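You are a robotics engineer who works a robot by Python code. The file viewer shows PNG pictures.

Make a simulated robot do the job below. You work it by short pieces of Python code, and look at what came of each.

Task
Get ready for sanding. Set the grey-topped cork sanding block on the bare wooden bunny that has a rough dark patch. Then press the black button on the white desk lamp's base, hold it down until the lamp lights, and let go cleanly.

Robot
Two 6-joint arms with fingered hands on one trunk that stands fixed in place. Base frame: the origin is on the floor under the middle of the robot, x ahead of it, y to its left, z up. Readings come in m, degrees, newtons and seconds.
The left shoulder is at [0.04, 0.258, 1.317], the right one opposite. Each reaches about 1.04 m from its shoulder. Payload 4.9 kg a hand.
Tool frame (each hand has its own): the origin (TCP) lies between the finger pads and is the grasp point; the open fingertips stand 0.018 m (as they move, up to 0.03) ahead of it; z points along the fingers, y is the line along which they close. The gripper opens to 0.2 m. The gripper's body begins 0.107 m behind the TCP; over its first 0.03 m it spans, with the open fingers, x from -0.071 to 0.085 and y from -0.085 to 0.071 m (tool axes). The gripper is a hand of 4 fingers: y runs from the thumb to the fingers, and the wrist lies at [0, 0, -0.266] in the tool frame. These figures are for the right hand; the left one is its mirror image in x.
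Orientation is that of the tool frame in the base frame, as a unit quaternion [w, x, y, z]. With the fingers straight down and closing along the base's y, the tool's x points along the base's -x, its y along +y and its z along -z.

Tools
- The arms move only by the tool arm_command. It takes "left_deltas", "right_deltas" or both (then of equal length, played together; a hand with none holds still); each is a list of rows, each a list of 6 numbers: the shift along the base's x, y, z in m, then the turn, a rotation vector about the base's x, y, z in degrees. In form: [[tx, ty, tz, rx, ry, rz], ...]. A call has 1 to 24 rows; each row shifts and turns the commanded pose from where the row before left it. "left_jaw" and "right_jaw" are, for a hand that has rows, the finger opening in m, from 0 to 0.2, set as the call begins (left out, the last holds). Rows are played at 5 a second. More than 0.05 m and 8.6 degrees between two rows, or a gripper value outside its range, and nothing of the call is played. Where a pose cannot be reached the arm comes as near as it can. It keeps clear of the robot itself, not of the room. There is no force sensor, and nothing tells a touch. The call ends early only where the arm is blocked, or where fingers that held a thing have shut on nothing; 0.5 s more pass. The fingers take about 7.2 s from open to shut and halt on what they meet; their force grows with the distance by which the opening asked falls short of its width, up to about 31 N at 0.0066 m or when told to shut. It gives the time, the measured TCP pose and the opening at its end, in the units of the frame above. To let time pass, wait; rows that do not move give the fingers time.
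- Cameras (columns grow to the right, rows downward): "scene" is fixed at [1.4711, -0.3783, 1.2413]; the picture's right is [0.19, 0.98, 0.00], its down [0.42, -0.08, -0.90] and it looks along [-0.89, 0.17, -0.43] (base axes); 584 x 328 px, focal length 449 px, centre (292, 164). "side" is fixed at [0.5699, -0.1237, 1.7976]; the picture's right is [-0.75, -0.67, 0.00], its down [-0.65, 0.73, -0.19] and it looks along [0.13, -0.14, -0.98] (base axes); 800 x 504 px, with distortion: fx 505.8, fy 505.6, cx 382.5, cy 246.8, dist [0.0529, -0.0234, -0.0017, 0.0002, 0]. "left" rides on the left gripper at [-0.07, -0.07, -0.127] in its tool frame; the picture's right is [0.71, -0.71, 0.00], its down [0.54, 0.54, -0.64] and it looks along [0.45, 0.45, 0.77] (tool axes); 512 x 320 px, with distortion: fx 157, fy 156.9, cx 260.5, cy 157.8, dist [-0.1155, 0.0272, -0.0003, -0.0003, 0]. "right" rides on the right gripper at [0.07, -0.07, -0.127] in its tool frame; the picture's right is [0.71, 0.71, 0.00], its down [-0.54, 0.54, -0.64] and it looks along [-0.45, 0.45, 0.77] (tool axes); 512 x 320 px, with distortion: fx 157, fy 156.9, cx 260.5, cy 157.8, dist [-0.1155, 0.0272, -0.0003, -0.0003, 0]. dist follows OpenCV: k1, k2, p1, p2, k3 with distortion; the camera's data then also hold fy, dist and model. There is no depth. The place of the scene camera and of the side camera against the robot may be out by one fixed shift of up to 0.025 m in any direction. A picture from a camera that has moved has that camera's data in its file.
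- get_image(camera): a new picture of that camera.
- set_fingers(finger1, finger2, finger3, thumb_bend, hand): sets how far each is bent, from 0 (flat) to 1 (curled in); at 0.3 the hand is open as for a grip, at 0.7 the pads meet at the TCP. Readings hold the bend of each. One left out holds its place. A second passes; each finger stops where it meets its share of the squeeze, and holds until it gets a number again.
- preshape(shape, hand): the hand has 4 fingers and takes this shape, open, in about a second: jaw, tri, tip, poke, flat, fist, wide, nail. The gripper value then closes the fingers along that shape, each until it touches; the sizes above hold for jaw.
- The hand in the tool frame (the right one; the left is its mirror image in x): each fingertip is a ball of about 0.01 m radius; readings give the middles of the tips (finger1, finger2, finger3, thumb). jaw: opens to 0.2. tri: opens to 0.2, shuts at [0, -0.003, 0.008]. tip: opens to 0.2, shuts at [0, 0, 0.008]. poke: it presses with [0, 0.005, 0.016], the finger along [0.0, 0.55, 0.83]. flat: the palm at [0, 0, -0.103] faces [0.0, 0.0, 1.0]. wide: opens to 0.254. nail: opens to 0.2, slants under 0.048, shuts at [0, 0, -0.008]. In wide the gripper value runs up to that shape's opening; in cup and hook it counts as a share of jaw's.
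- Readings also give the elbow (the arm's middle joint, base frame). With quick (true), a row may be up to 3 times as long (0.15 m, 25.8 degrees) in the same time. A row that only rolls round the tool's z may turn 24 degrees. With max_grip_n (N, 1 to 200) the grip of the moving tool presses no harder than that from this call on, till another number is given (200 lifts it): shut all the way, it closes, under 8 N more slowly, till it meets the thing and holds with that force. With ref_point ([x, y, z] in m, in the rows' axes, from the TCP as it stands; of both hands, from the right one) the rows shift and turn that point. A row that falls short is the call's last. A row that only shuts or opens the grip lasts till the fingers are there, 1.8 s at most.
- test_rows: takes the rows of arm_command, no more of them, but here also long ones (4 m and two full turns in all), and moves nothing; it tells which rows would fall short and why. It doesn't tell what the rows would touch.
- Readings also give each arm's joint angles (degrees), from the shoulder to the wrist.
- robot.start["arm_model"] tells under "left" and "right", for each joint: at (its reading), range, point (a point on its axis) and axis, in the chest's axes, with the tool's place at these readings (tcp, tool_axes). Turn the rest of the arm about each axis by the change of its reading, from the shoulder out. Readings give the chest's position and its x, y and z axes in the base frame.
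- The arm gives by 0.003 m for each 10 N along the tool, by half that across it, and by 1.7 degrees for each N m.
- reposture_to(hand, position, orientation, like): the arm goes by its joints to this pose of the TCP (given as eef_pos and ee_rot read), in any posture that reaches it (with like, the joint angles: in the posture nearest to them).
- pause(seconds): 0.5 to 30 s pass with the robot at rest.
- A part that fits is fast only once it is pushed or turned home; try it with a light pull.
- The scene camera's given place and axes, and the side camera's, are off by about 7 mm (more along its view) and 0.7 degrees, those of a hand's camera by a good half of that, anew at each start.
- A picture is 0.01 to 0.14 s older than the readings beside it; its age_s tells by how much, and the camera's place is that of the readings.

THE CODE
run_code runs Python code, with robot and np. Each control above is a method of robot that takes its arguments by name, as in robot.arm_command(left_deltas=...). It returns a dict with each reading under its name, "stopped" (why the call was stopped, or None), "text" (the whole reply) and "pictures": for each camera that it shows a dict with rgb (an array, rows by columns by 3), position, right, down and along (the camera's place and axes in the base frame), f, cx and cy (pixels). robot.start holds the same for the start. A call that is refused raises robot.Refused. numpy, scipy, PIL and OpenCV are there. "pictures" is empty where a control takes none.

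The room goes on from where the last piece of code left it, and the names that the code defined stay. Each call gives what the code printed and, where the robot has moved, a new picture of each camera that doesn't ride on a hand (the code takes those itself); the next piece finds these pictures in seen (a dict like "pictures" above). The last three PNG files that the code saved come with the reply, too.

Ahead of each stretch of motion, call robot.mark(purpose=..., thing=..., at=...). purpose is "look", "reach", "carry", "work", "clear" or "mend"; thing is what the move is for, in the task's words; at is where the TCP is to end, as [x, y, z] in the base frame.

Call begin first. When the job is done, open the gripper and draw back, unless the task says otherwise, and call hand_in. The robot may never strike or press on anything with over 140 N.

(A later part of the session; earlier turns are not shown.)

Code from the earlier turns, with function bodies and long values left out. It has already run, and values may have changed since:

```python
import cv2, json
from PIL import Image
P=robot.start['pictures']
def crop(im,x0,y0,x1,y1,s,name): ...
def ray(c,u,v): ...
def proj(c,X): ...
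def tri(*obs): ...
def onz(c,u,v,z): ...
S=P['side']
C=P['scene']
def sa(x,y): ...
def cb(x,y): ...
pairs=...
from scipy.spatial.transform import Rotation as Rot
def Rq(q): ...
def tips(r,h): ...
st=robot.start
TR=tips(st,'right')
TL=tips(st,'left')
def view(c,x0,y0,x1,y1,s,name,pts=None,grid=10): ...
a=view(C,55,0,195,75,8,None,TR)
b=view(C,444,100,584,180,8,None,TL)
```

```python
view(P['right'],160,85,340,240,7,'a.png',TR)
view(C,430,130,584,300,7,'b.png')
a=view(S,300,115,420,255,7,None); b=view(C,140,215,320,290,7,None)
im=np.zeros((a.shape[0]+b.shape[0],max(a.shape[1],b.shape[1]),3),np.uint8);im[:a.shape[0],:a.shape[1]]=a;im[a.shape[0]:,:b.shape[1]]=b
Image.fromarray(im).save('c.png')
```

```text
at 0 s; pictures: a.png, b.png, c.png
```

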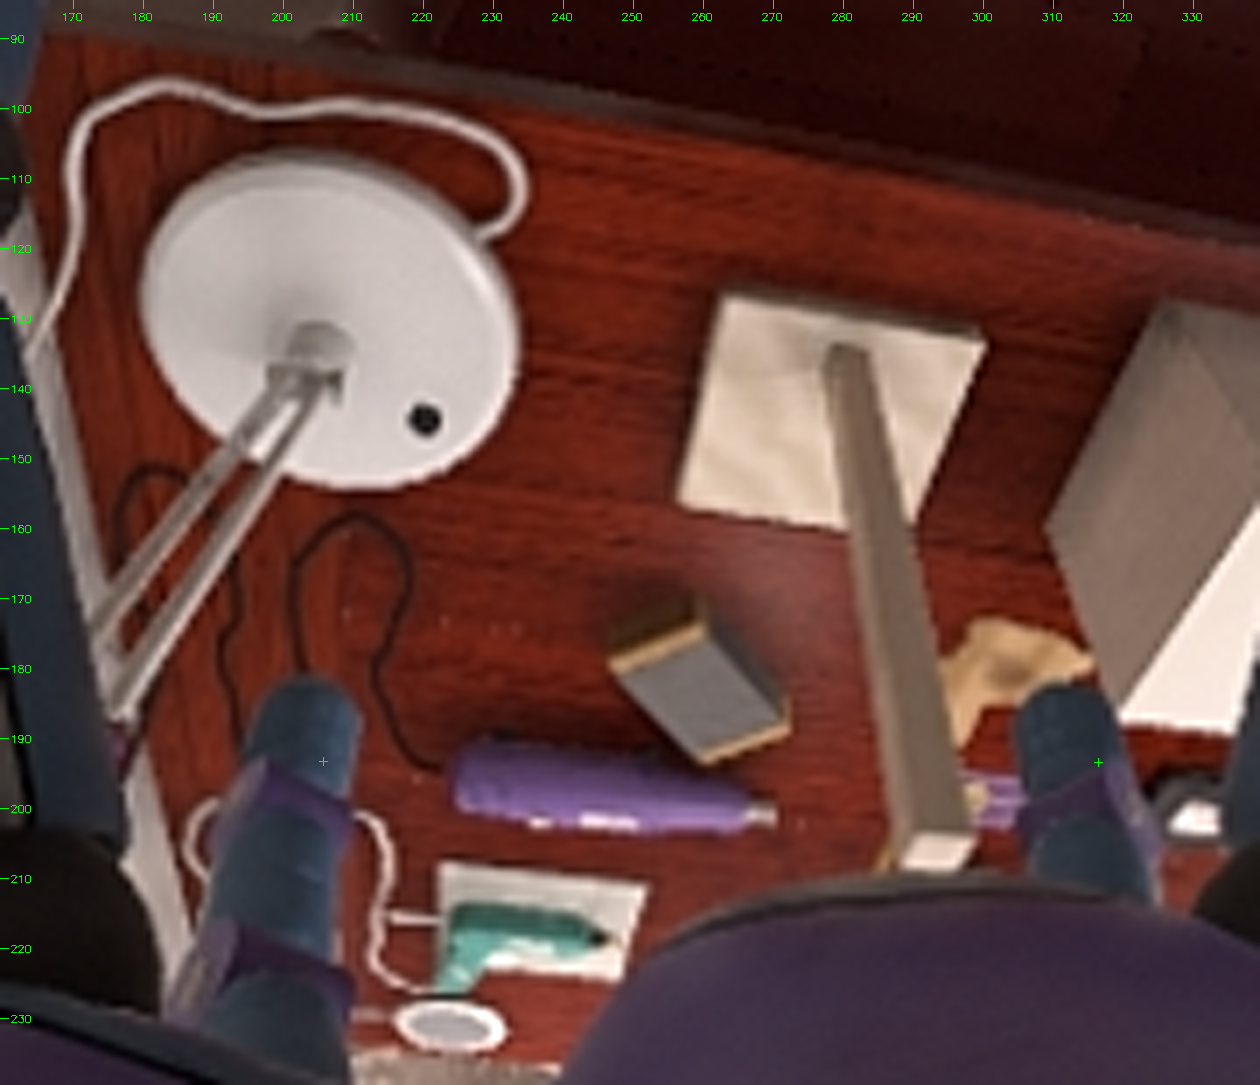

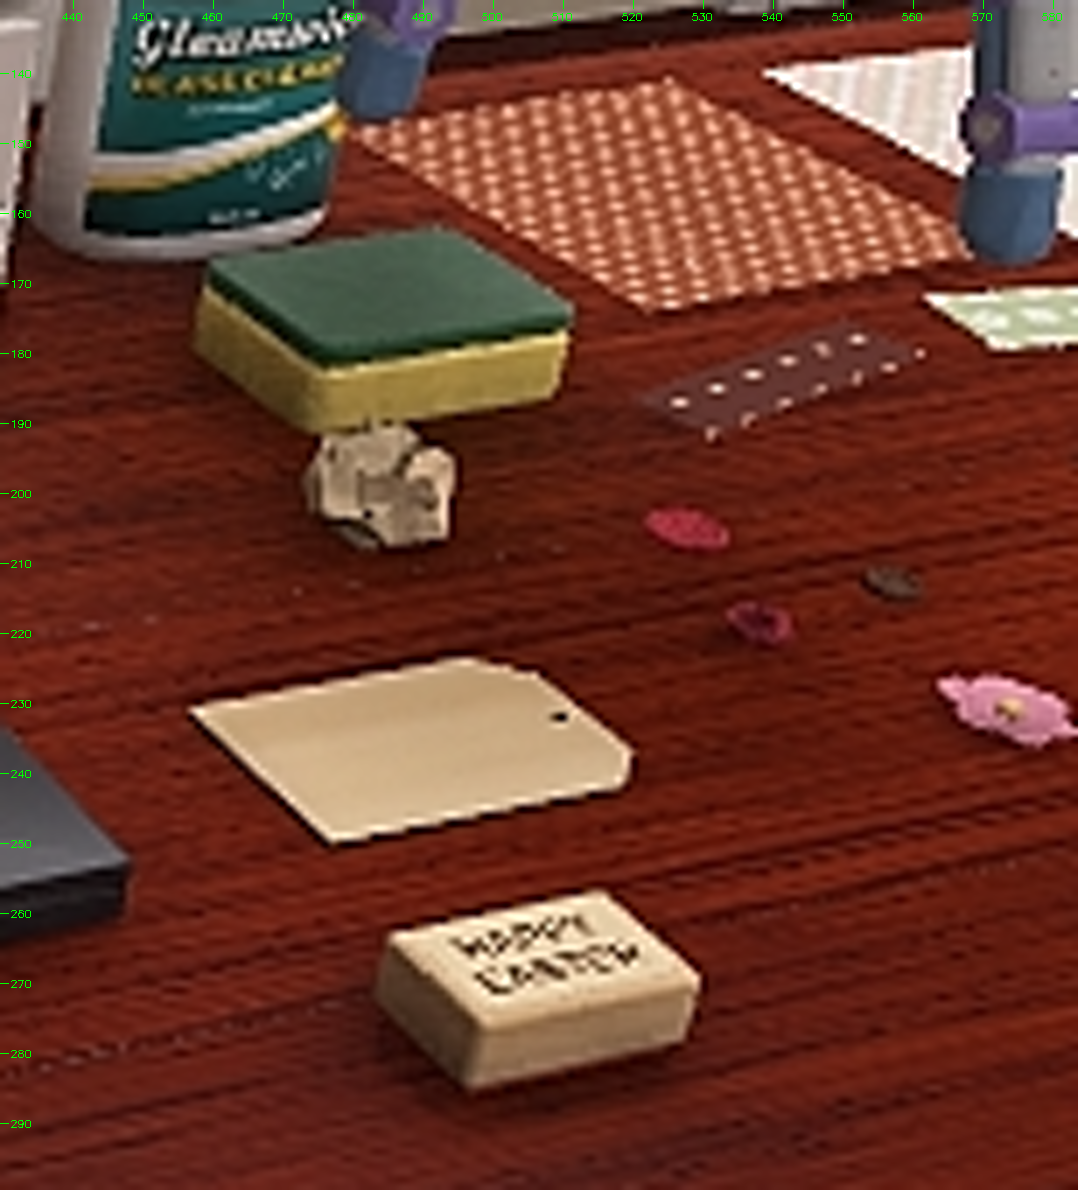

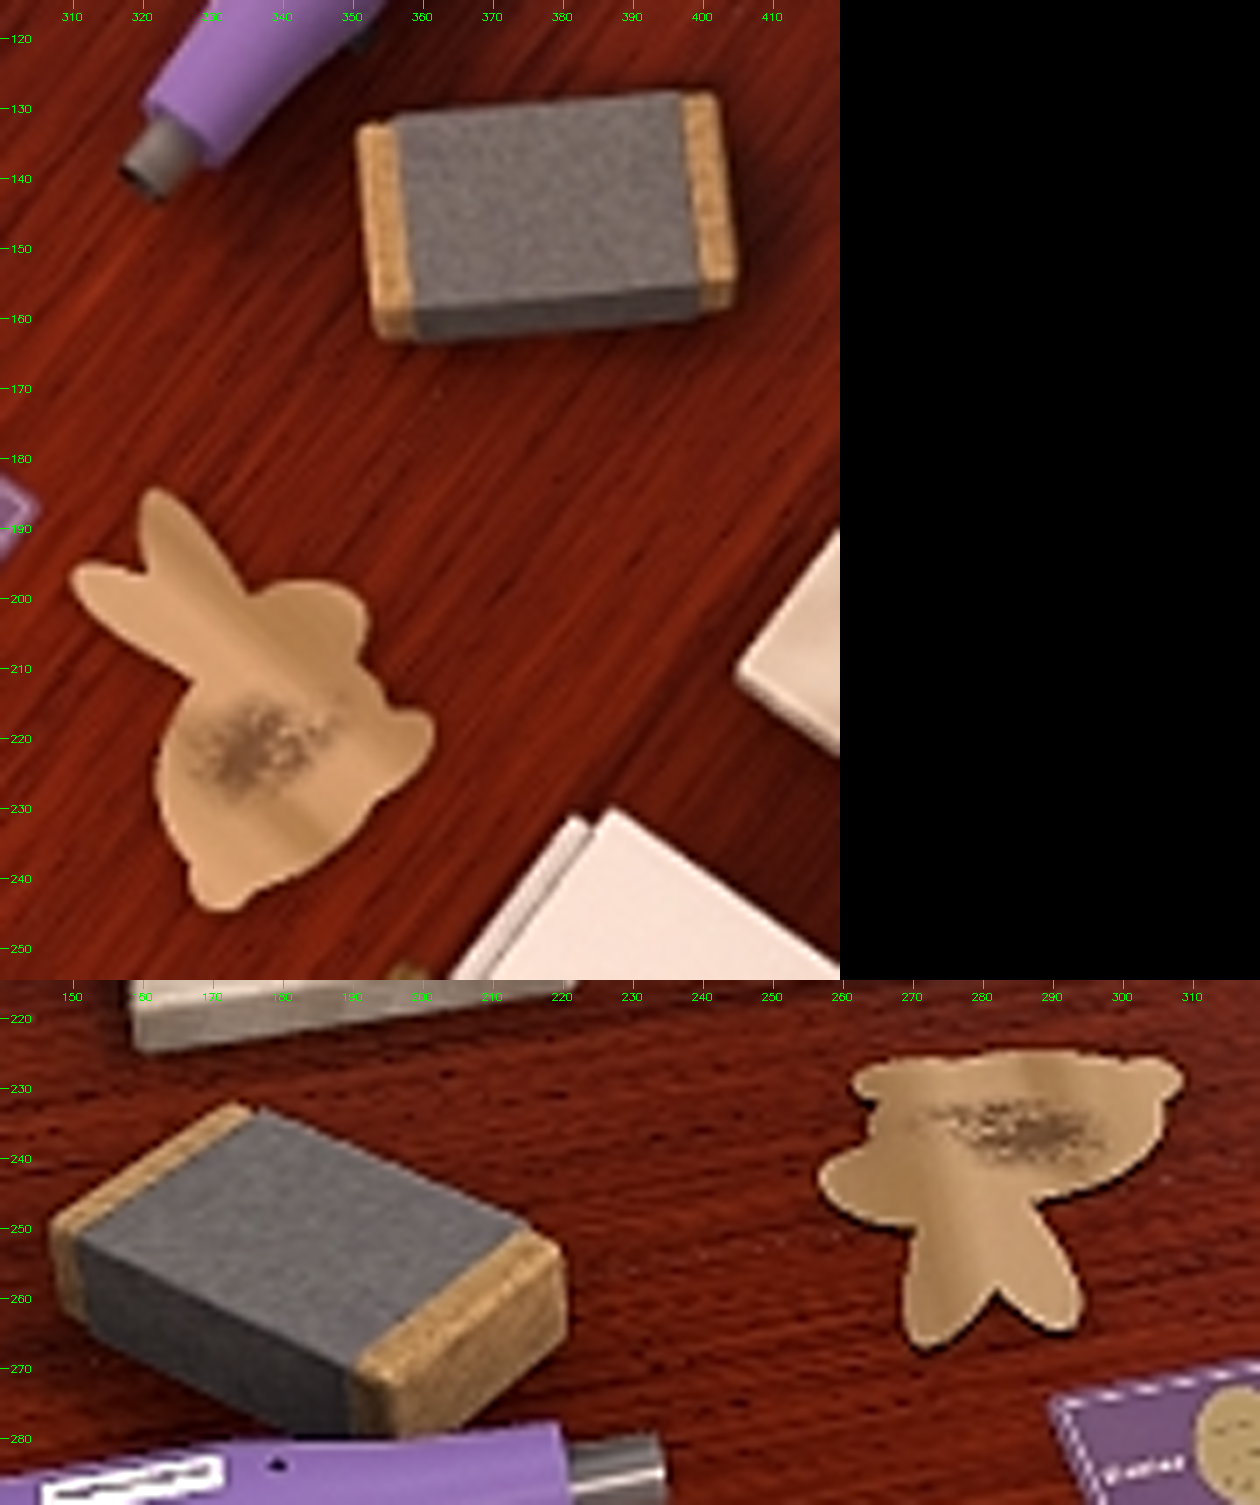

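```python
from scipy.optimize import least_squares
def px(x0,y0,s): return lambda x,y:(x0+x/s-.5,y0+y/s-.5)
rA=px(160,85,7);cB=px(430,130,7);sC=px(300,115,7);cC=lambda x,y:px(140,215,7)(x,y-980);l3=px(0,0,3);sL=px(60,370,6)
s4=px(280,50,4);c4=px(0,0,4)
views={'S':('side',S),'C':('scene',C),'R0':('right',P['right']),'L0':('left',P['left'])}
obs={
'button':{'S':s4(817.5,315.5),'C':c4(357,869),'R0':rA(425,420)},
'ear1':{'S':sC(153,488),'C':cC(925,1347)},'ear2':{'S':sC(72,574),'C':cC(1068,1331)},
'notch':{'S':sC(147,573),'C':cC(997,1289)},'neck':{'S':sC(195,683),'C':cC(1032,1203)},'neck2':{'S':sC(250,597),'C':cC(917,1226)},
'gNE':{'S':sC(680,90),'C':cC(76,1237)},'gNW':{'S':sC(394,116),'C':cC(352,1371)},'gSW':{'S':sC(413,308),'C':cC(531,1227)},'gSE':{'S':sC(701,281),'C':cC(260,1108)},
'gC':{'S':sC(547,198),'C':cC(303,1232),'R0':rA(702,696)},
'sa':{'S':s4(633,468),'C':c4(637,880),'R0':rA(677,503)},'sb':{'S':s4(502,643),'C':c4(890,845)},'sc':{'S':s4(686,768),'C':c4(857,730),'R0':rA(986,340)},'sd':{'S':s4(815,592),'C':c4(631,759),'R0':rA(722,296)},
'post':{'S':s4(822,495),'C':c4(694,284),'R0':rA(938,852)},
'heat sw':{'S':s4(323,128),'C':c4(508,1157),'R0':rA(541,823)},
'drawer':{'S':s4(430,722),'C':c4(1037,600),'R0':rA(1120,718)},
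'flower':{'S':sL(362,151),'C':cB(1009,709),'L0':l3(535,104)},
'b1':{'S':sL(552,153),'C':cB(760,622),'L0':l3(666,108)},
'b2':{'S':sL(464,316),'C':cB(891,582),'L0':l3(627,222)},
'b3':{'S':sL(633,298),'C':cB(687,527),'L0':l3(730,218)},
'dot':{'S':sL(642,530),'C':cB(712,434),'L0':l3(746,344)},
'dot2':{'S':sL(677,581),'C':cB(680,402),'L0':l3(765,369)},
'paper':{'C':cB(648,313),'L0':l3(797,452)},'paper2':{'C':cB(670,78),'L0':l3(820,625)},
}
known=[('S',TR[0],(636.5,241)),('S',TR[1],(537,197)),('S',TR[2],(576.5,109.5)),('S',TL[3],(198.5,408.5)),
('C',TR[0],(150.5,33.8)),('C',TR[1],(166.8,47)),('C',TR[2],(81,54.7)),('C',TL[0],(573.5,161)),('C',TL[3],(483.3,141.7)),('C',TL[2],(501,119)),
('R0',TR[0],(352.3,69)),('R0',TR[3],(162,67.3)),('R0',TR[1],(312.3,189)),('R0',TR[2],(203.5,188.5)),
('L0',TL[0],l3(478,220)),('L0',TL[3],l3(1078,218)),('L0',TL[1],l3(612,586)),('L0',TL[2],l3(948,587))]
camn=['side','scene','right','left']
def corr(name,c,x):
    i=camn.index(name);p=x[6*i:6*i+6]
    A=np.stack([c['right'],c['down'],c['along']],1)
    B=A@Rot.from_rotvec(p[3:]).as_matrix()
    d=dict(c);d['position']=np.array(c['position'])+A@p[:3]+(x[24:27] if i<2 else 0)
    d['right'],d['down'],d['along']=B.T
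    return d
def BA():
    names=list(obs)
    X0=np.concatenate([tri(*[(views[v][1],*uv) for v,uv in obs[n].items()])[0] for n in names])
    def res(x):
        cs={k:corr(n,c,x) for k,(n,c) in views.items()}
        r=[]
        for j,n in enumerate(names):
            for v,uv in obs[n].items(): r+=list((proj(cs[v],x[27+3*j:30+3*j])[0]-uv)/.5)
        for v,X,uv in known: r+=list((proj(cs[v],X)[0]-uv)/(1.0 if v in 'SC' else 1.5))
        for i in range(4):
            k=1 if i<2 else .55
            r+=list(x[6*i:6*i+3]/(k*np.array([.004,.004,.007])))+list(x[6*i+3:6*i+6]/(k*np.radians(.5)))
        r+=list(x[24:27]/.012)
        return np.array(r)
    s=least_squares(res,np.r_[np.zeros(27),X0],x_scale=.01,loss='soft_l1',f_scale=2)
    cov=np.linalg.inv(s.jac.T@s.jac);sd=np.sqrt(np.diag(cov))
    print('cost',s.cost,len(s.fun),np.abs(s.fun).max());print(s.x[:24].reshape(4,6),s.x[24:27])
    pts={n:s.x[27+3*j:30+3*j] for j,n in enumerate(names)}
    for j,n in enumerate(names):print(n,pts[n],sd[27+3*j:30+3*j])
    return s.x[:27],pts
cx,pts=BA()
S2=corr('side',S,cx);C2=corr('scene',C,cx);R2=corr('right',P['right'],cx)
```

```text
cost 18.304777534668176 195 1.7714837863449564
[[ 0.0005 -0.0009  0.004   0.0005  0.0092  0.0059]
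 [ 0.0003 -0.0008 -0.0001 -0.0104  0.0021 -0.0013]
 [ 0.0028  0.0039 -0.0028 -0.0042  0.006  -0.0004]
 [ 0.0019 -0.0036  0.0014  0.0005 -0.0004  0.0001]] [ 0.0013 -0.0069 -0.0033]
button [ 0.7059 -0.6212  0.7828] [0.0014 0.0011 0.0016]
ear1 [ 0.8869 -0.3054  0.7619] [0.0014 0.001  0.0017]
ear2 [ 0.8868 -0.2704  0.7613] [0.0013 0.001  0.0017]
notch [ 0.8698 -0.2849  0.7628] [0.0013 0.001  0.0017]
neck [ 0.8361 -0.2699  0.7615] [0.0013 0.001  0.0016]
neck2 [ 0.8416 -0.3001  0.7627] [0.0013 0.001  0.0016]
gNE [ 0.8443 -0.498   0.7893] [0.0015 0.001  0.0017]
gNW [ 0.9036 -0.4347  0.7882] [0.0015 0.001  0.0018]
gSW [ 0.8588 -0.3938  0.7882] [0.0014 0.001  0.0017]
gSE [ 0.7997 -0.4573  0.7896] [0.0014 0.001  0.0017]
gC [ 0.8515 -0.4462  0.7886] [0.0014 0.0009 0.0016]
sa [ 0.7263 -0.4948  0.7748] [0.0014 0.001  0.0016]
sb [ 0.7152 -0.377   0.7734] [0.0014 0.001  0.0016]
sc [ 0.6002 -0.3884  0.7769] [0.0013 0.0009 0.0015]
sd [ 0.6105 -0.5056  0.7766] [0.0013 0.001  0.0015]
post [ 0.6239 -0.4449  1.0287] [0.001  0.0008 0.001 ]
heat sw [ 0.9609 -0.5158  0.8149] [0.0015 0.001  0.0019]
drawer [ 0.6992 -0.2992  0.8906] [0.0011 0.0009 0.0013]
flower [0.8871 0.2633 0.7607] [0.001  0.001  0.0016]
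b1 [0.8411 0.2234 0.7637] [0.0009 0.001  0.0016]
b2 [0.8261 0.2767 0.761 ] [0.001  0.0011 0.0017]
b3 [0.7896 0.2386 0.7617] [0.001  0.001  0.0017]
dot [0.7375 0.2851 0.759 ] [0.0011 0.0012 0.0018]
dot2 [0.7183 0.2884 0.7595] [0.0011 0.0012 0.0018]
paper [0.6589 0.3195 0.7581] [0.0025 0.0023 0.0029]
paper2 [0.4937 0.4467 0.7639] [0.01   0.0084 0.0066]
at 0 s; pictures: none, as the robot has not moved
```

```python
view(S,420,0,620,250,5,'a.png')
view(C,0,10,200,260,5,'b.png')
view(S,560,0,800,260,4,'c.png')
```

```text
at 0 s; pictures: a.png, b.png, c.png
```

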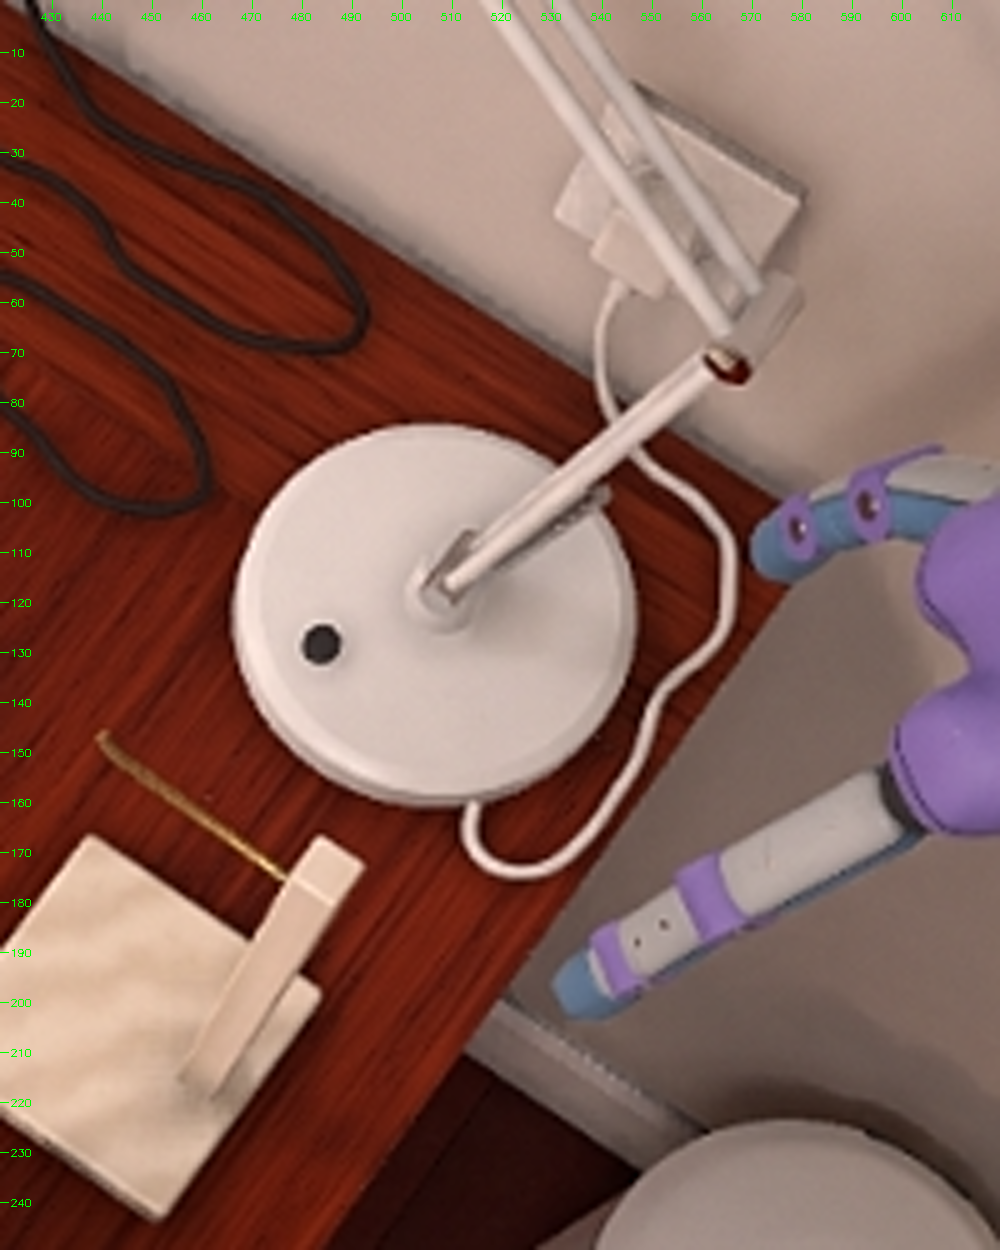

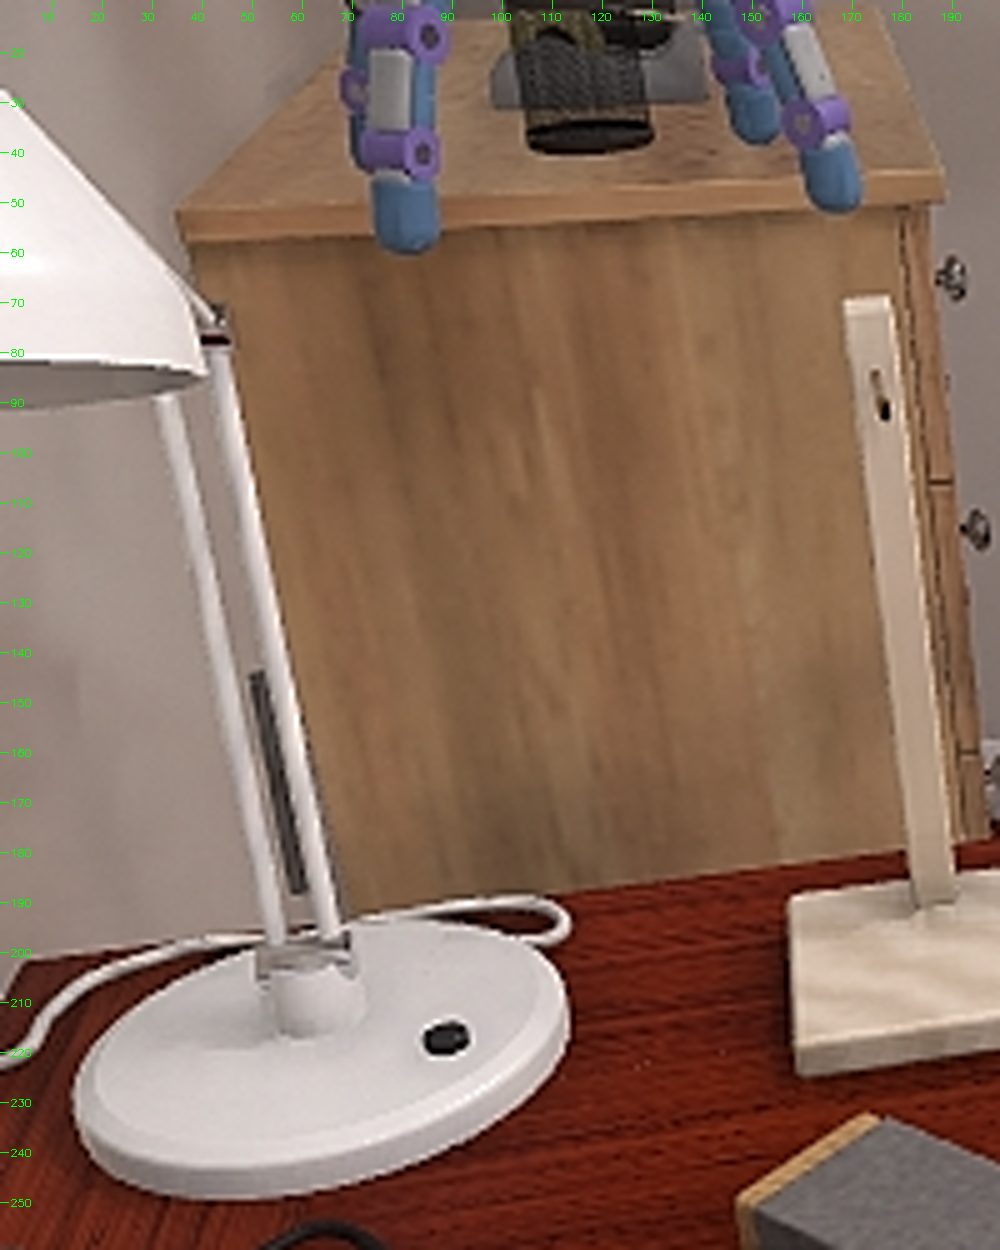

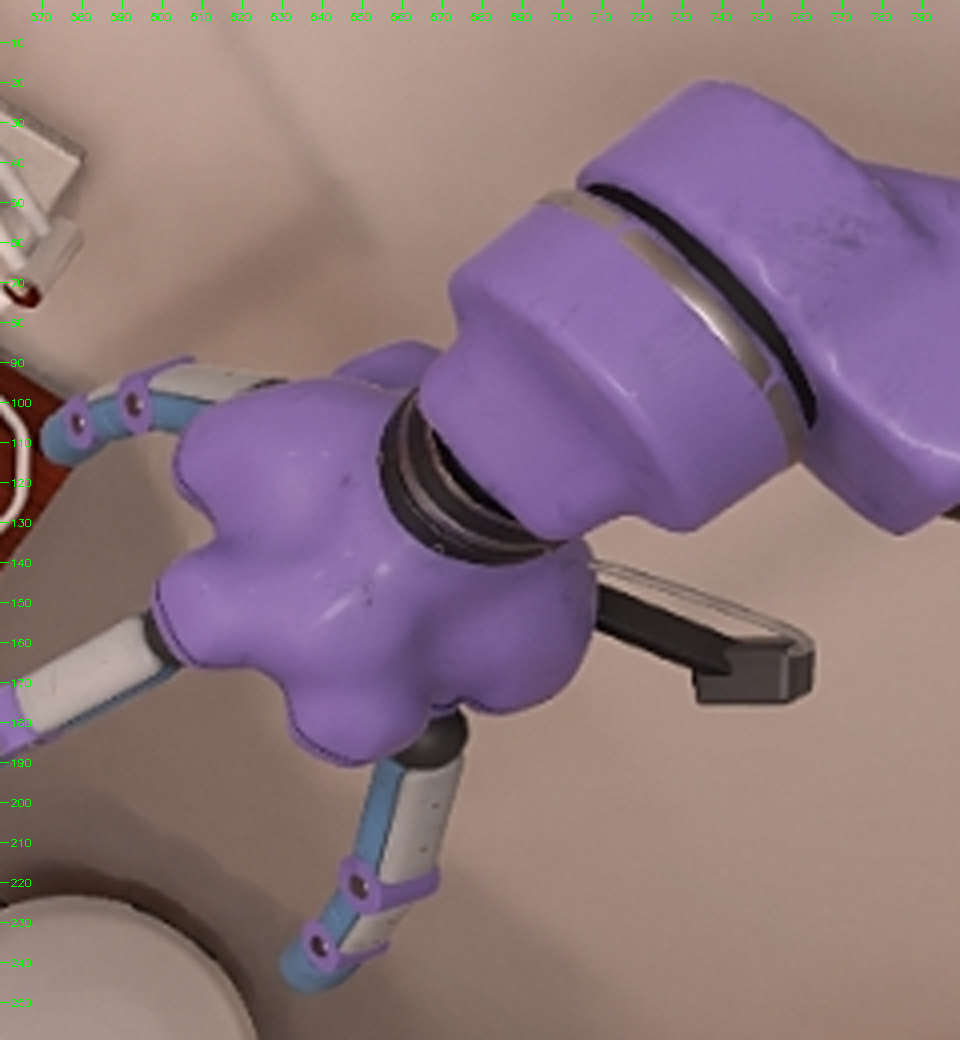

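```python
s5=px(420,0,5);c5=px(0,10,5)
for n,a,b in [('hook tip',(100,735),(875,373)),('hook root',(290,882),(884,412)),('lamp elbow',(728,362),(216,322)),('lamp arm root',(448,585),(330,940)),('lamp rod top',(715,368),(219,350))]:
    print(n,*tri((S2,*s5(*a)),(C2,*c5(*b))))
for u,v in [(233,615),(637,615),(435,423),(437,788)]: print('base',onz(S2,*s5(u,v),.778))
for u,v in [(785,503),(0,8)]: print('table edge',onz(S2,*s5(u,v),.76))
for z in [1.05,1.1,1.15,1.2]: print('upper arm',z,onz(S2,*s5(497,0),z),proj(C2,onz(S2,*s5(497,0),z)))
o,r=ray(C2,*c5(207,372))
for x in [.8,.85,.9,.95,1.0]: print('shade rim',o+r*(x-o[0])/r[0],proj(S2,o+r*(x-o[0])/r[0]))
print('patch',onz(S2,*sC(258,750),.762))
# bunny outline
im=S['rgb'][180:250,305:366].astype(int)
m=((im[...,1]>70)).astype(np.uint8)
n,l,stt,cen=cv2.connectedComponentsWithStats(m);k=1+np.argmax(stt[1:,4])
cnt=max(cv2.findContours((l==k).astype(np.uint8),cv2.RETR_EXTERNAL,cv2.CHAIN_APPROX_NONE)[0],key=len)[:,0]+[305,180]
bun=np.array([onz(S2,u,v,.762) for u,v in cnt]);M=cv2.moments(bun[:,:2].astype(np.float32)*1000);print('bunny centroid',M['m10']/M['m00'],M['m01']/M['m00'],bun.min(0),bun.max(0))
for n,a,z in [('heat a',(160,360),.787),('heat b',(385,75),.787),('heat side',(290,280),.785),('knob',(310,828),.86),('card',(100,548),.76)]:print(n,onz(S2,*s4(*a),z))
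print('spool',tri((S2,384,326),(C2,315.5,89)),tri((S2,353,369),(C2,353,86)))
AM=robot.start['arm_model']['right'];chest=np.array(st['chest position'])
def fk(q,AM=AM):
    R=np.eye(3);t=np.zeros(3);ps=[]
    for i in range(7):
        p=np.array(AM['point'][i]);a=np.array(AM['axis'][i]);ps.append(R@p+t+chest)
        if np.linalg.norm(a)<.5: continue
        Ri=Rot.from_rotvec(a/np.linalg.norm(a)*np.radians(q[i]-AM['at'][i])).as_matrix()
        t=t+R@(p-Ri@p);R=R@Ri
    return R@np.array(AM['tcp'])+t+chest,R@np.array(AM['tool_axes']).T,np.array(ps)
idx=[0,1,3,4,5,6]
def ik(p,R,q0,AM=AM):
    lo=np.array(AM['range'])[idx,0];hi=np.array(AM['range'])[idx,1]
    def f(x):
        q=np.zeros(7);q[idx]=x;a,B,_=fk(q,AM)
        return np.r_[(a-p)*1000,np.degrees(Rot.from_matrix(B@R.T).as_rotvec())*3]
    s=least_squares(f,np.clip(np.array(q0)[idx],lo+.01,hi-.01),bounds=(lo,hi))
    q=np.zeros(7);q[idx]=s.x;return q,np.linalg.norm(s.fun)
def Rdown(yaw): # yaw of the tool's y axis from base +y
    return Rot.from_euler('z',yaw,degrees=True).as_matrix()@np.diag([-1.,1,-1])
q0=st['right_joint angles']
for yaw in [-43,47,137,-133]:
    q,e=ik(np.array([.8515,-.446,.785]),Rdown(yaw),q0);print(yaw,q,e);print(fk(q)[2][3:])
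```

```text
hook tip [ 0.7074 -0.4362  1.0254] [0.003051466142779718, 0.003051466142779522]
hook root [ 0.633  -0.4453  0.9919] [0.0028263516326203614, 0.002826351632620318]
lamp elbow [ 0.6358 -0.662   1.0352] [0.0018173448354406238, 0.0018173448354407036]
lamp arm root [ 0.6794 -0.6614  0.8132] [0.00044218187919619234, 0.0004421818791960892]
lamp rod top [ 0.6383 -0.6629  1.0263] [0.0011663088444536919, 0.0011663088444536093]
base [ 0.7434 -0.609   0.778 ]
base [ 0.6142 -0.7221  0.778 ]
base [ 0.7344 -0.7343  0.778 ]
base [ 0.6293 -0.6058  0.778 ]
table edge [ 0.5989 -0.8156  0.76  ]
table edge [ 1.013  -0.7718  0.76  ]
upper arm 1.05 [ 0.7692 -0.7007  1.05  ] [[-15.0642  89.1241]]
upper arm 1.1 [ 0.7558 -0.6623  1.1   ] [[ 7.76   51.2638]]
upper arm 1.15 [ 0.7425 -0.6239  1.15  ] [[30.8433 12.9737]]
upper arm 1.2 [ 0.7292 -0.5855  1.2   ] [[ 54.1902 -25.7537]]
shade rim [ 0.8    -0.6143  1.062 ] [[471.6287  19.8233]]
shade rim [ 0.85   -0.5972  1.0751] [[441.7588   2.7433]]
shade rim [ 0.9    -0.5802  1.0882] [[411.1594 -14.8639]]
shade rim [ 0.95   -0.5631  1.1014] [[379.7684 -33.0329]]
shade rim [ 1.     -0.546   1.1145] [[347.5216 -51.7947]]
patch [ 0.8081 -0.2665  0.762 ]
bunny centroid 817.6548413085477 -275.58037988543987 [ 0.7692 -0.3205  0.762 ] [ 0.8871 -0.2212  0.762 ]
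heat a [ 0.9483 -0.3711  0.787 ]
heat b [ 0.9677 -0.5712  0.787 ]
heat side [ 0.9281 -0.4504  0.785 ]
knob [ 0.7116 -0.2297  0.86  ]
card [ 0.9106 -0.2787  0.76  ]
spool (array([ 0.587 , -0.1632,  0.9678]), [0.0004816238660730316, 0.00048162386607299444]) (array([ 0.5796, -0.0799,  0.9677]), [0.00020564369365924578, 0.00020564369365930863])
-43 [-66.     147.       0.      83.6784 -68.192  -11.9812 172.    ] 199.53472358017677
[[ 0.3399 -0.4617  1.4147]
 [ 0.4255 -0.4871  1.3182]
 [ 0.5577 -0.5034  1.0827]
 [ 0.591  -0.5005  1.0391]]
47 [ -66.      147.        0.       77.2859 -130.5345  -18.764   153.186 ] 193.02040093933172
[[ 0.3399 -0.4617  1.4147]
 [ 0.4333 -0.4944  1.3282]
 [ 0.5863 -0.5268  1.1074]
 [ 0.6144 -0.5183  1.0609]]
137 [ -66.      147.        0.       77.284  -130.5355  -18.7626   63.188 ] 193.01971073062217
[[ 0.3399 -0.4617  1.4147]
 [ 0.4333 -0.4944  1.3282]
 [ 0.5863 -0.5268  1.1074]
 [ 0.6144 -0.5183  1.0609]]
-133 [-66.     147.       0.      77.2827  40.1355  18.7691 143.6222] 193.06085966551248
[[ 0.3399 -0.4617  1.4147]
 [ 0.4333 -0.4944  1.3282]
 [ 0.5862 -0.5268  1.1074]
 [ 0.6143 -0.5183  1.0609]]
at 0 s; pictures: none, as the robot has not moved
```

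```python
def frames(q,AM=AM):
    R=np.eye(3);t=np.zeros(3);ps=[];ax=[]
    for i in range(7):
        p=np.array(AM['point'][i]);a=np.array(AM['axis'][i]);ps.append(R@p+t+chest);ax.append(R@a)
        if np.linalg.norm(a)<.5: continue
        Ri=Rot.from_rotvec(a/np.linalg.norm(a)*np.radians(q[i]-AM['at'][i])).as_matrix()
        t=t+R@(p-Ri@p);R=R@Ri
    return np.array(ps),np.array(ax),R@np.array(AM['tcp'])+t+chest
AL=st['arm_model']['left']
def skel(q,AM):
    ps,ax,tcp=frames(q,AM);w=ps[5]
    L=[w+ax[5]*s for s in np.arange(-.08,.081,.02)]+[w+(tcp-w)/.266*s for s in np.arange(0,.27,.02)]+[w+ax[4]*s*np.sign(ax[4]@(ps[4]-w)) for s in np.arange(0,.28,.02)]+[ps[3]]
    return np.array(L)
view(S2,560,0,800,260,4,'a.png',skel(AM['at'],AM))
view(C2,400,0,584,170,6,'b.png',skel(AL['at'],AL))
view(R2,370,180,512,320,7,'c.png',skel(AL['at'],AL))
print(frames(AL['at'],AL));print(frames(AM['at'],AM))
```

```text
(array([[0.0406, 0.1813, 1.3173],
       [0.0406, 0.2577, 1.3173],
       [0.1248, 0.2577, 1.2435],
       [0.3428, 0.2576, 1.0959],
       [0.4742, 0.2576, 1.0948],
       [0.7368, 0.2575, 1.16  ],
       [0.7368, 0.2576, 1.105 ]]), array([[ 0.    , -1.    ,  0.    ],
       [ 0.6593,  0.    ,  0.7519],
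       [ 0.    ,  0.    ,  0.    ],
       [-0.0002, -1.    ,  0.0002],
       [-0.9705,  0.0002, -0.241 ],
       [-0.6395, -0.5845,  0.4995],
       [ 0.    , -0.0012,  1.    ]]), array([0.7368, 0.2579, 0.8943]))
(array([[ 0.0406, -0.1821,  1.3173],
       [ 0.0406, -0.2585,  1.3173],
       [ 0.0518, -0.3616,  1.3595],
       [ 0.1095, -0.6021,  1.4497],
       [ 0.237 , -0.6069,  1.418 ],
       [ 0.487 , -0.5545,  1.3289],
       [ 0.487 , -0.5545,  1.2739]]), array([[ 0.    , -1.    ,  0.    ],
       [-0.9668,  0.    ,  0.2557],
       [ 0.    ,  0.    ,  0.    ],
       [ 0.2354,  0.3901,  0.8902],
       [ 0.9241,  0.1939, -0.3294],
       [ 0.1856,  0.8459, -0.5001],
       [ 0.    ,  0.0001, -1.    ]]), array([ 0.487 , -0.5545,  1.0632]))
at 0 s; pictures: a.png, b.png, c.png
```

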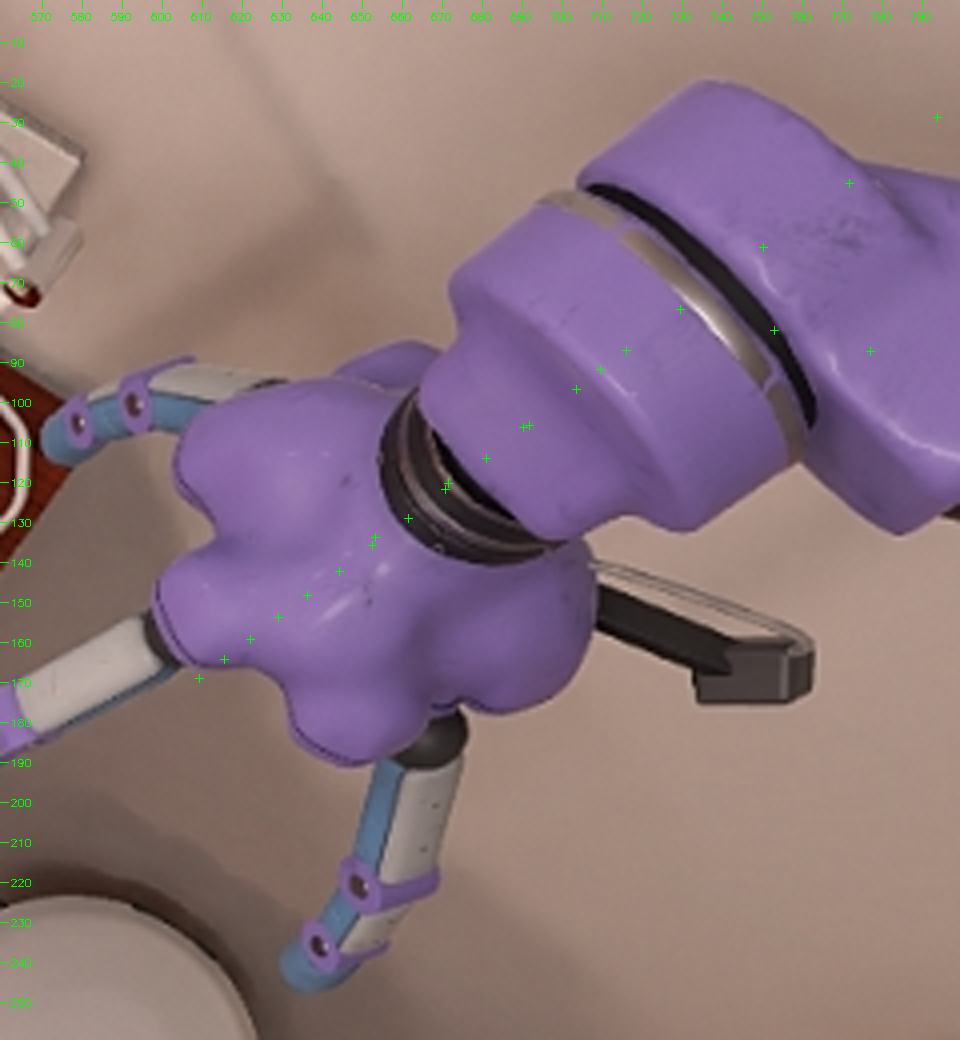

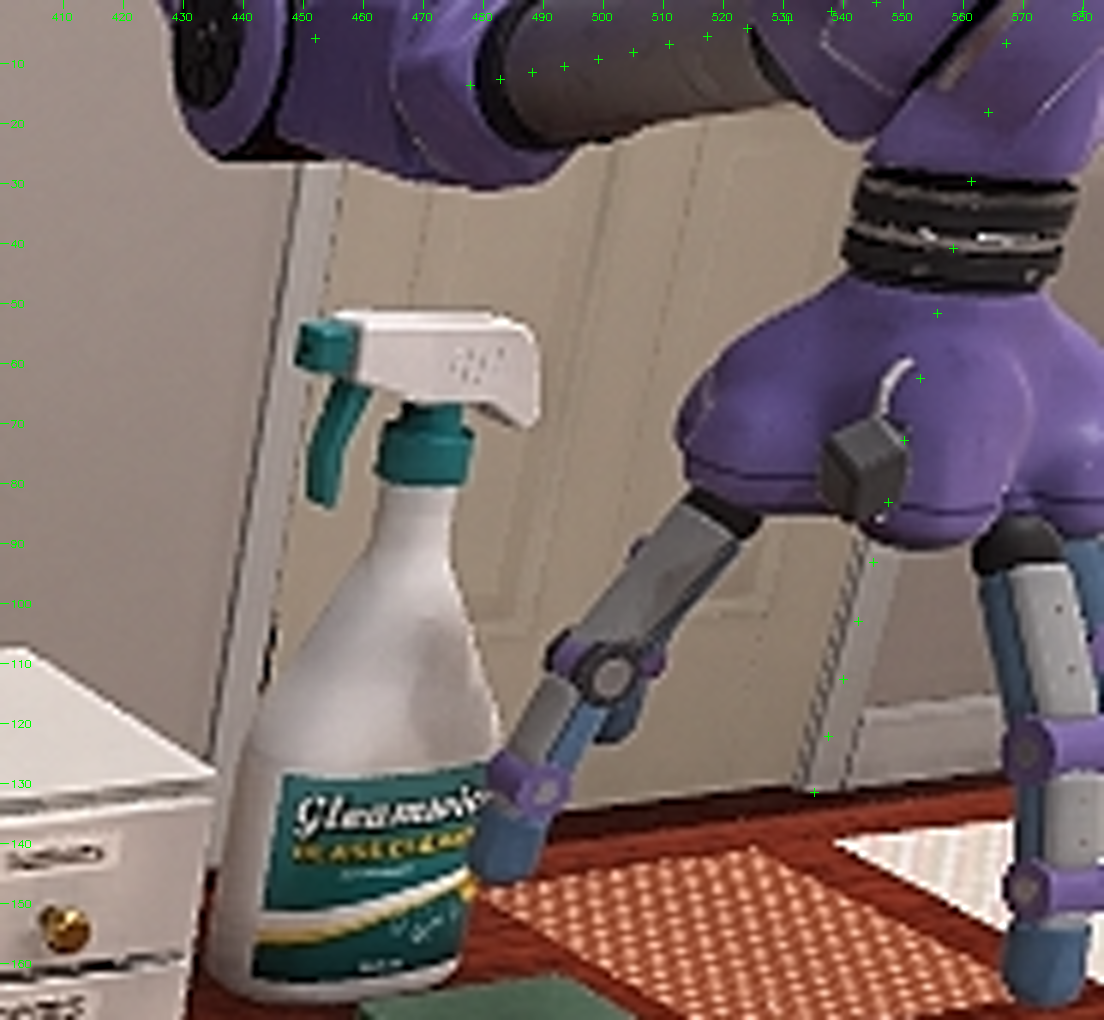

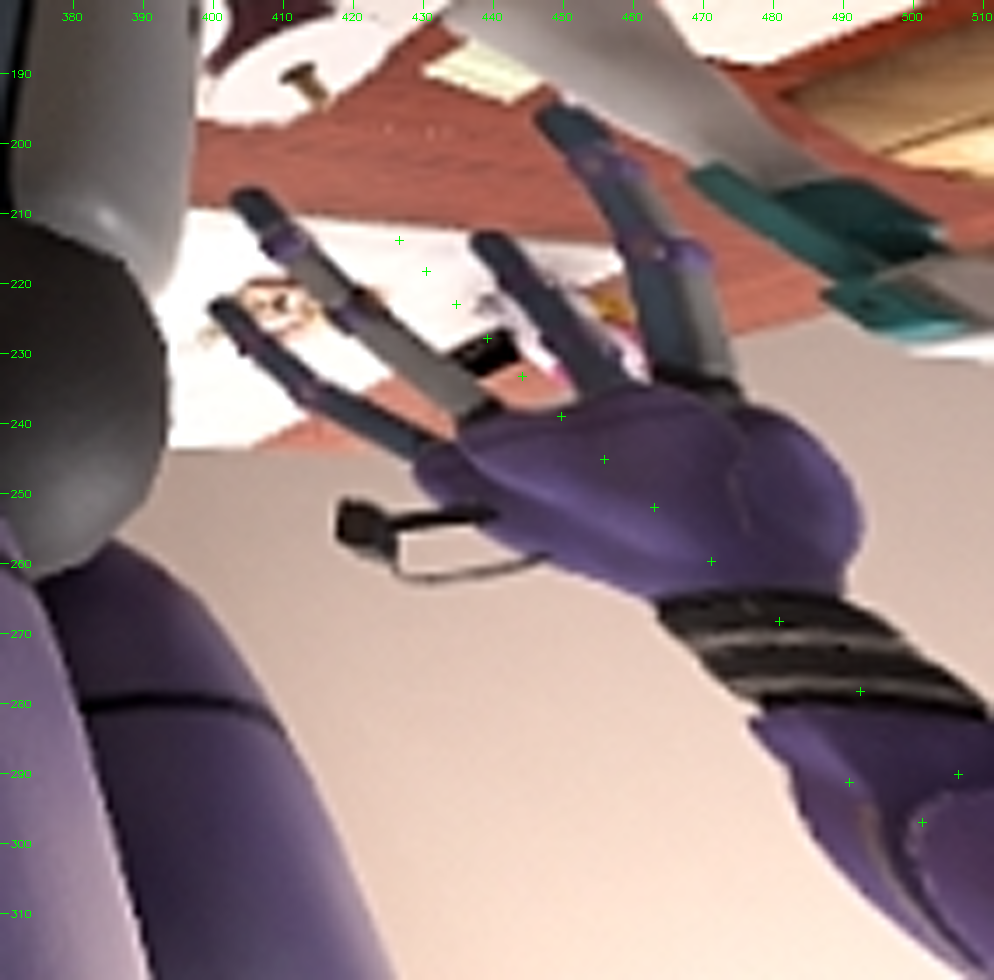

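```python
print('hook',tri((S2,*s5(100,735)),(C2,*c5(884,403))),tri((S2,*s5(295,885)),(C2,*c5(875,373))))
c6=px(400,0,6)
def onx(c,u,v,x):
    o,r=ray(c,u,v);return o+r*(x-o[0])/r[0]
for n,uv,dx in [('base',(728,505),0),('pip',(614,678),.012),('dip',(544,791),.011),('tip',(503,853),0)]:
    print(n,onx(C2,*c6(*uv),.7348+dx)-st['left_eef_pos'])
for uv in [(387,231),(450,274),(320,460),(255,408)]: print('drawers',onz(S2,*uv,.89))
for uv in [(358,257),(317,310),(276,366)]: print('knob',onz(S2,*uv,.85))
for q4 in [2,5,10,15,20,30]:
    ps,_,_=frames([50,5,0,q4,0,0,0]);print(q4,np.linalg.norm(ps[5]-ps[1]))
def seg(X,a,b,r):
    a=np.array(a);b=np.array(b);t=np.clip((X-a)@(b-a)/((b-a)@(b-a)+1e-12),0,1)
    return np.linalg.norm(X-a-t[:,None]*(b-a),axis=1)-r
def box(X,c,h,yaw):
    cs,sn=np.cos(np.radians(yaw)),np.sin(np.radians(yaw))
    Y=(X-c)@np.array([[cs,-sn,0],[sn,cs,0],[0,0,1]]);d=np.abs(Y)-h
    return np.linalg.norm(np.maximum(d,0),axis=1)+np.minimum(d.max(1),0)
def cyl(X,c,r,z0,z1):
    d=np.stack([np.linalg.norm(X[:,:2]-c,axis=1)-r,np.abs(X[:,2]-(z0+z1)/2)-(z1-z0)/2],1)
    return np.linalg.norm(np.maximum(d,0),axis=1)+np.minimum(d.max(1),0)
```

```text
hook (array([ 0.7089, -0.4368,  1.0163]), [0.0003080561271298019, 0.000308056127129705]) (array([ 0.6301, -0.444 ,  1.0049]), [0.0005083679554854431, 0.0005083679554855057])
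base [-0.0003 -0.0568  0.1073]
pip [ 0.0117 -0.0931  0.056 ]
dip [ 0.0107 -0.1089  0.018 ]
tip [-0.0003 -0.1113 -0.0083]
drawers [ 0.6977 -0.298   0.89  ]
drawers [ 0.5606 -0.3134  0.89  ]
drawers [0.5233 0.0696 0.89  ]
drawers [0.6621 0.0815 0.89  ]
knob [ 0.7111 -0.2313  0.85  ]
knob [ 0.7013 -0.1073  0.85  ]
knob [0.6883 0.0148 0.85  ]
2 0.7720670489798575
5 0.7731633184026188
10 0.7738138914348516
15 0.7729929530164106
20 0.770702070599868
30 0.7617307692094374
at 0 s; pictures: none, as the robot has not moved
```

```python
OB={'post':lambda X:seg(X,[.624,-.445,.77],[.624,-.445,1.022],.012),
'hook':lambda X:seg(X,[.63,-.444,1.005],[.709,-.437,1.011],.007),
'standbase':lambda X:box(X,[.663,-.4415,.768],[.06,.06,.008],5.5),
'drawers':lambda X:box(X,[.611,-.115,.825],[.071,.192,.066],5.5),
'knobs':lambda X:np.min([seg(X,[x,y,.795],[x,y,.858],.009) for x,y in [(.709,-.231),(.698,-.107),(.686,.015)]],0),
'spools':lambda X:np.minimum(cyl(X,[.587,-.163],.037,.89,.965),cyl(X,[.58,-.08],.037,.89,.965)),
'lampbase':lambda X:cyl(X,[.68,-.667],.087,.76,.78),
'lamparm':lambda X:np.min([seg(X,[.68,-.667,.78],[.68,-.667,.805],.018),seg(X,[.679,-.661,.813],[.636,-.662,1.035],.008),seg(X,[.679,-.681,.813],[.636,-.682,1.035],.008),seg(X,[.636,-.665,1.035],[.85,-.662,1.155],.012)],0),
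'shade':lambda X:cyl(X,[.89,-.665],.09,1.06,1.2),
'heat':lambda X:np.minimum(seg(X,[.948,-.375,.787],[.953,-.43,.787],.015),seg(X,[.955,-.45,.787],[.966,-.56,.787],.026)),
'wall':lambda X:X[:,1]+.8156-(X[:,0]-.6)*.105,
'ink':lambda X:box(X,[.885,-.09,.77],[.045,.06,.012],5),
'table':lambda X:box(X,[.95,0,.74],[.42,.8,.02],5.5)}
FD=np.array([[1,0,0],[0,1,0],[-1,0,0],[0,-1,0.]])
def fing2d(b):
    if b=='tuck': a=np.radians([35,-55,-120])
    else: a=np.radians(np.array([35,22,4])-(b-.3)/.4*np.array([42,49,50]))
    p=np.array([.055,-.11]);L=[p]
    for l,t in zip([.066,.041,.026],a):
        d=np.array([np.sin(t),np.cos(t)]);n=3 if l>.05 else 2
        for k in range(n): p=p+d*l/n;L.append(p)
    return np.array(L)
def hand_sph(bends):
    X=[];r=[];nm=[]
    for i,b in enumerate(bends):
        F=fing2d(b)
        for k,(a,z) in enumerate(F): X.append(FD[i]*a+[0,0,z]);r.append(.013 if k<len(F)-1 else .0105);nm.append(f'f{i}_{k}')
        X.append(FD[i]*.046+[0,0,-.128]);r.append(.028);nm.append('lobe')
    for z,rr in [(-.14,.045),(-.17,.036),(-.19,.035),(-.21,.036),(-.235,.045)]: X.append([0,0,z]);r.append(rr);nm.append('neck')
    X.append([.076,-.076,-.138]);r.append(.022);nm.append('cam');X.append([.055,-.055,-.15]);r.append(.018);nm.append('cam')
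    return np.array(X),np.array(r),nm
def body(q,bends,HS=None):
    p,R,_=fk(q);ps,ax,_=frames(q);X,r,nm=HS or hand_sph(bends)
    X=list(p+X@R.T);r=list(r);nm=list(nm);w=ps[5]
    X.append(w);r.append(.06);nm.append('wrist')
    for t in np.linspace(.1,1,12): X.append(w+(ps[4]-w)*t);r.append(.048 if t<.3 else .037);nm.append('fore')
    for t in np.linspace(0,1,4): X.append(ps[4]+(ps[3]-ps[4])*t);r.append(.07);nm.append('elbow')
    return np.array(X),np.array(r),nm
def clear(q,bends,skip=(),HS=None):
    X,r,nm=body(q,bends,HS);out={}
    for k,f in OB.items():
        if k in skip: continue
        d=f(X)-r;i=d.argmin();out[k]=(round(float(d[i]),4),nm[i])
    return dict(sorted(out.items(),key=lambda kv:kv[1][0]))
def Rz(a):return Rot.from_euler('z',a,degrees=True).as_matrix()
def Rlean(yaw,tilt,az): # wrist leans toward azimuth az
    a=np.radians(az);axis=np.array([-np.sin(a),np.cos(a),0])
    return Rot.from_rotvec(axis*np.radians(tilt)).as_matrix()@Rdown(yaw)
sh=np.array([.0406,-.2585,1.3173]);G=np.array([.8515,-.446,.776])
def ikall(p,R):
    out=[]
    for q5 in [-120,-40,40,120]:
        for q6 in [-60,60]:
            for q7 in [-100,100]:
                q,e=ik(p,R,[50,8,0,35,q5,q6,q7])
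                if e<.5 and not any(np.abs(q-o).max()<2 for o in out): out.append(q)
    return out
for tilt in [28,31,34,37]:
    for az in [137,142,147,152]:
        R=Rlean(47,tilt,az);w=G-R[:,2]*.286
        print(tilt,az,w,round(np.linalg.norm(w-sh),4),'hook',OB['hook'](w[None])-.06)
```

```text
28 137 [ 0.7533 -0.3544  1.0285] 0.7749 hook [0.0283]
28 142 [ 0.7457 -0.3633  1.0285] 0.7691 hook [0.0171]
28 147 [ 0.7389 -0.3729  1.0285] 0.7643 hook [0.0059]
28 152 [ 0.7329 -0.383   1.0285] 0.7604 hook [-0.0054]
31 137 [ 0.7438 -0.3455  1.0211] 0.7679 hook [0.0314]
31 142 [ 0.7354 -0.3553  1.0211] 0.7615 hook [0.0195]
31 147 [ 0.728  -0.3658  1.0211] 0.7561 hook [0.0074]
31 152 [ 0.7214 -0.3768  1.0211] 0.7518 hook [-0.0047]
34 137 [ 0.7345 -0.3369  1.0131] 0.7617 hook [0.0363]
34 142 [ 0.7255 -0.3475  1.0131] 0.7547 hook [0.024]
34 147 [ 0.7174 -0.3589  1.0131] 0.7488 hook [0.0116]
34 152 [ 0.7103 -0.3709  1.0131] 0.7441 hook [-0.0009]
37 137 [ 0.7256 -0.3286  1.0044] 0.7564 hook [0.0428]
37 142 [ 0.7159 -0.34    1.0044] 0.7487 hook [0.0304]
37 147 [ 0.7071 -0.3523  1.0044] 0.7423 hook [0.018]
37 152 [ 0.6995 -0.3652  1.0044] 0.7372 hook [0.0056]
at 0 s; pictures: none, as the robot has not moved
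```

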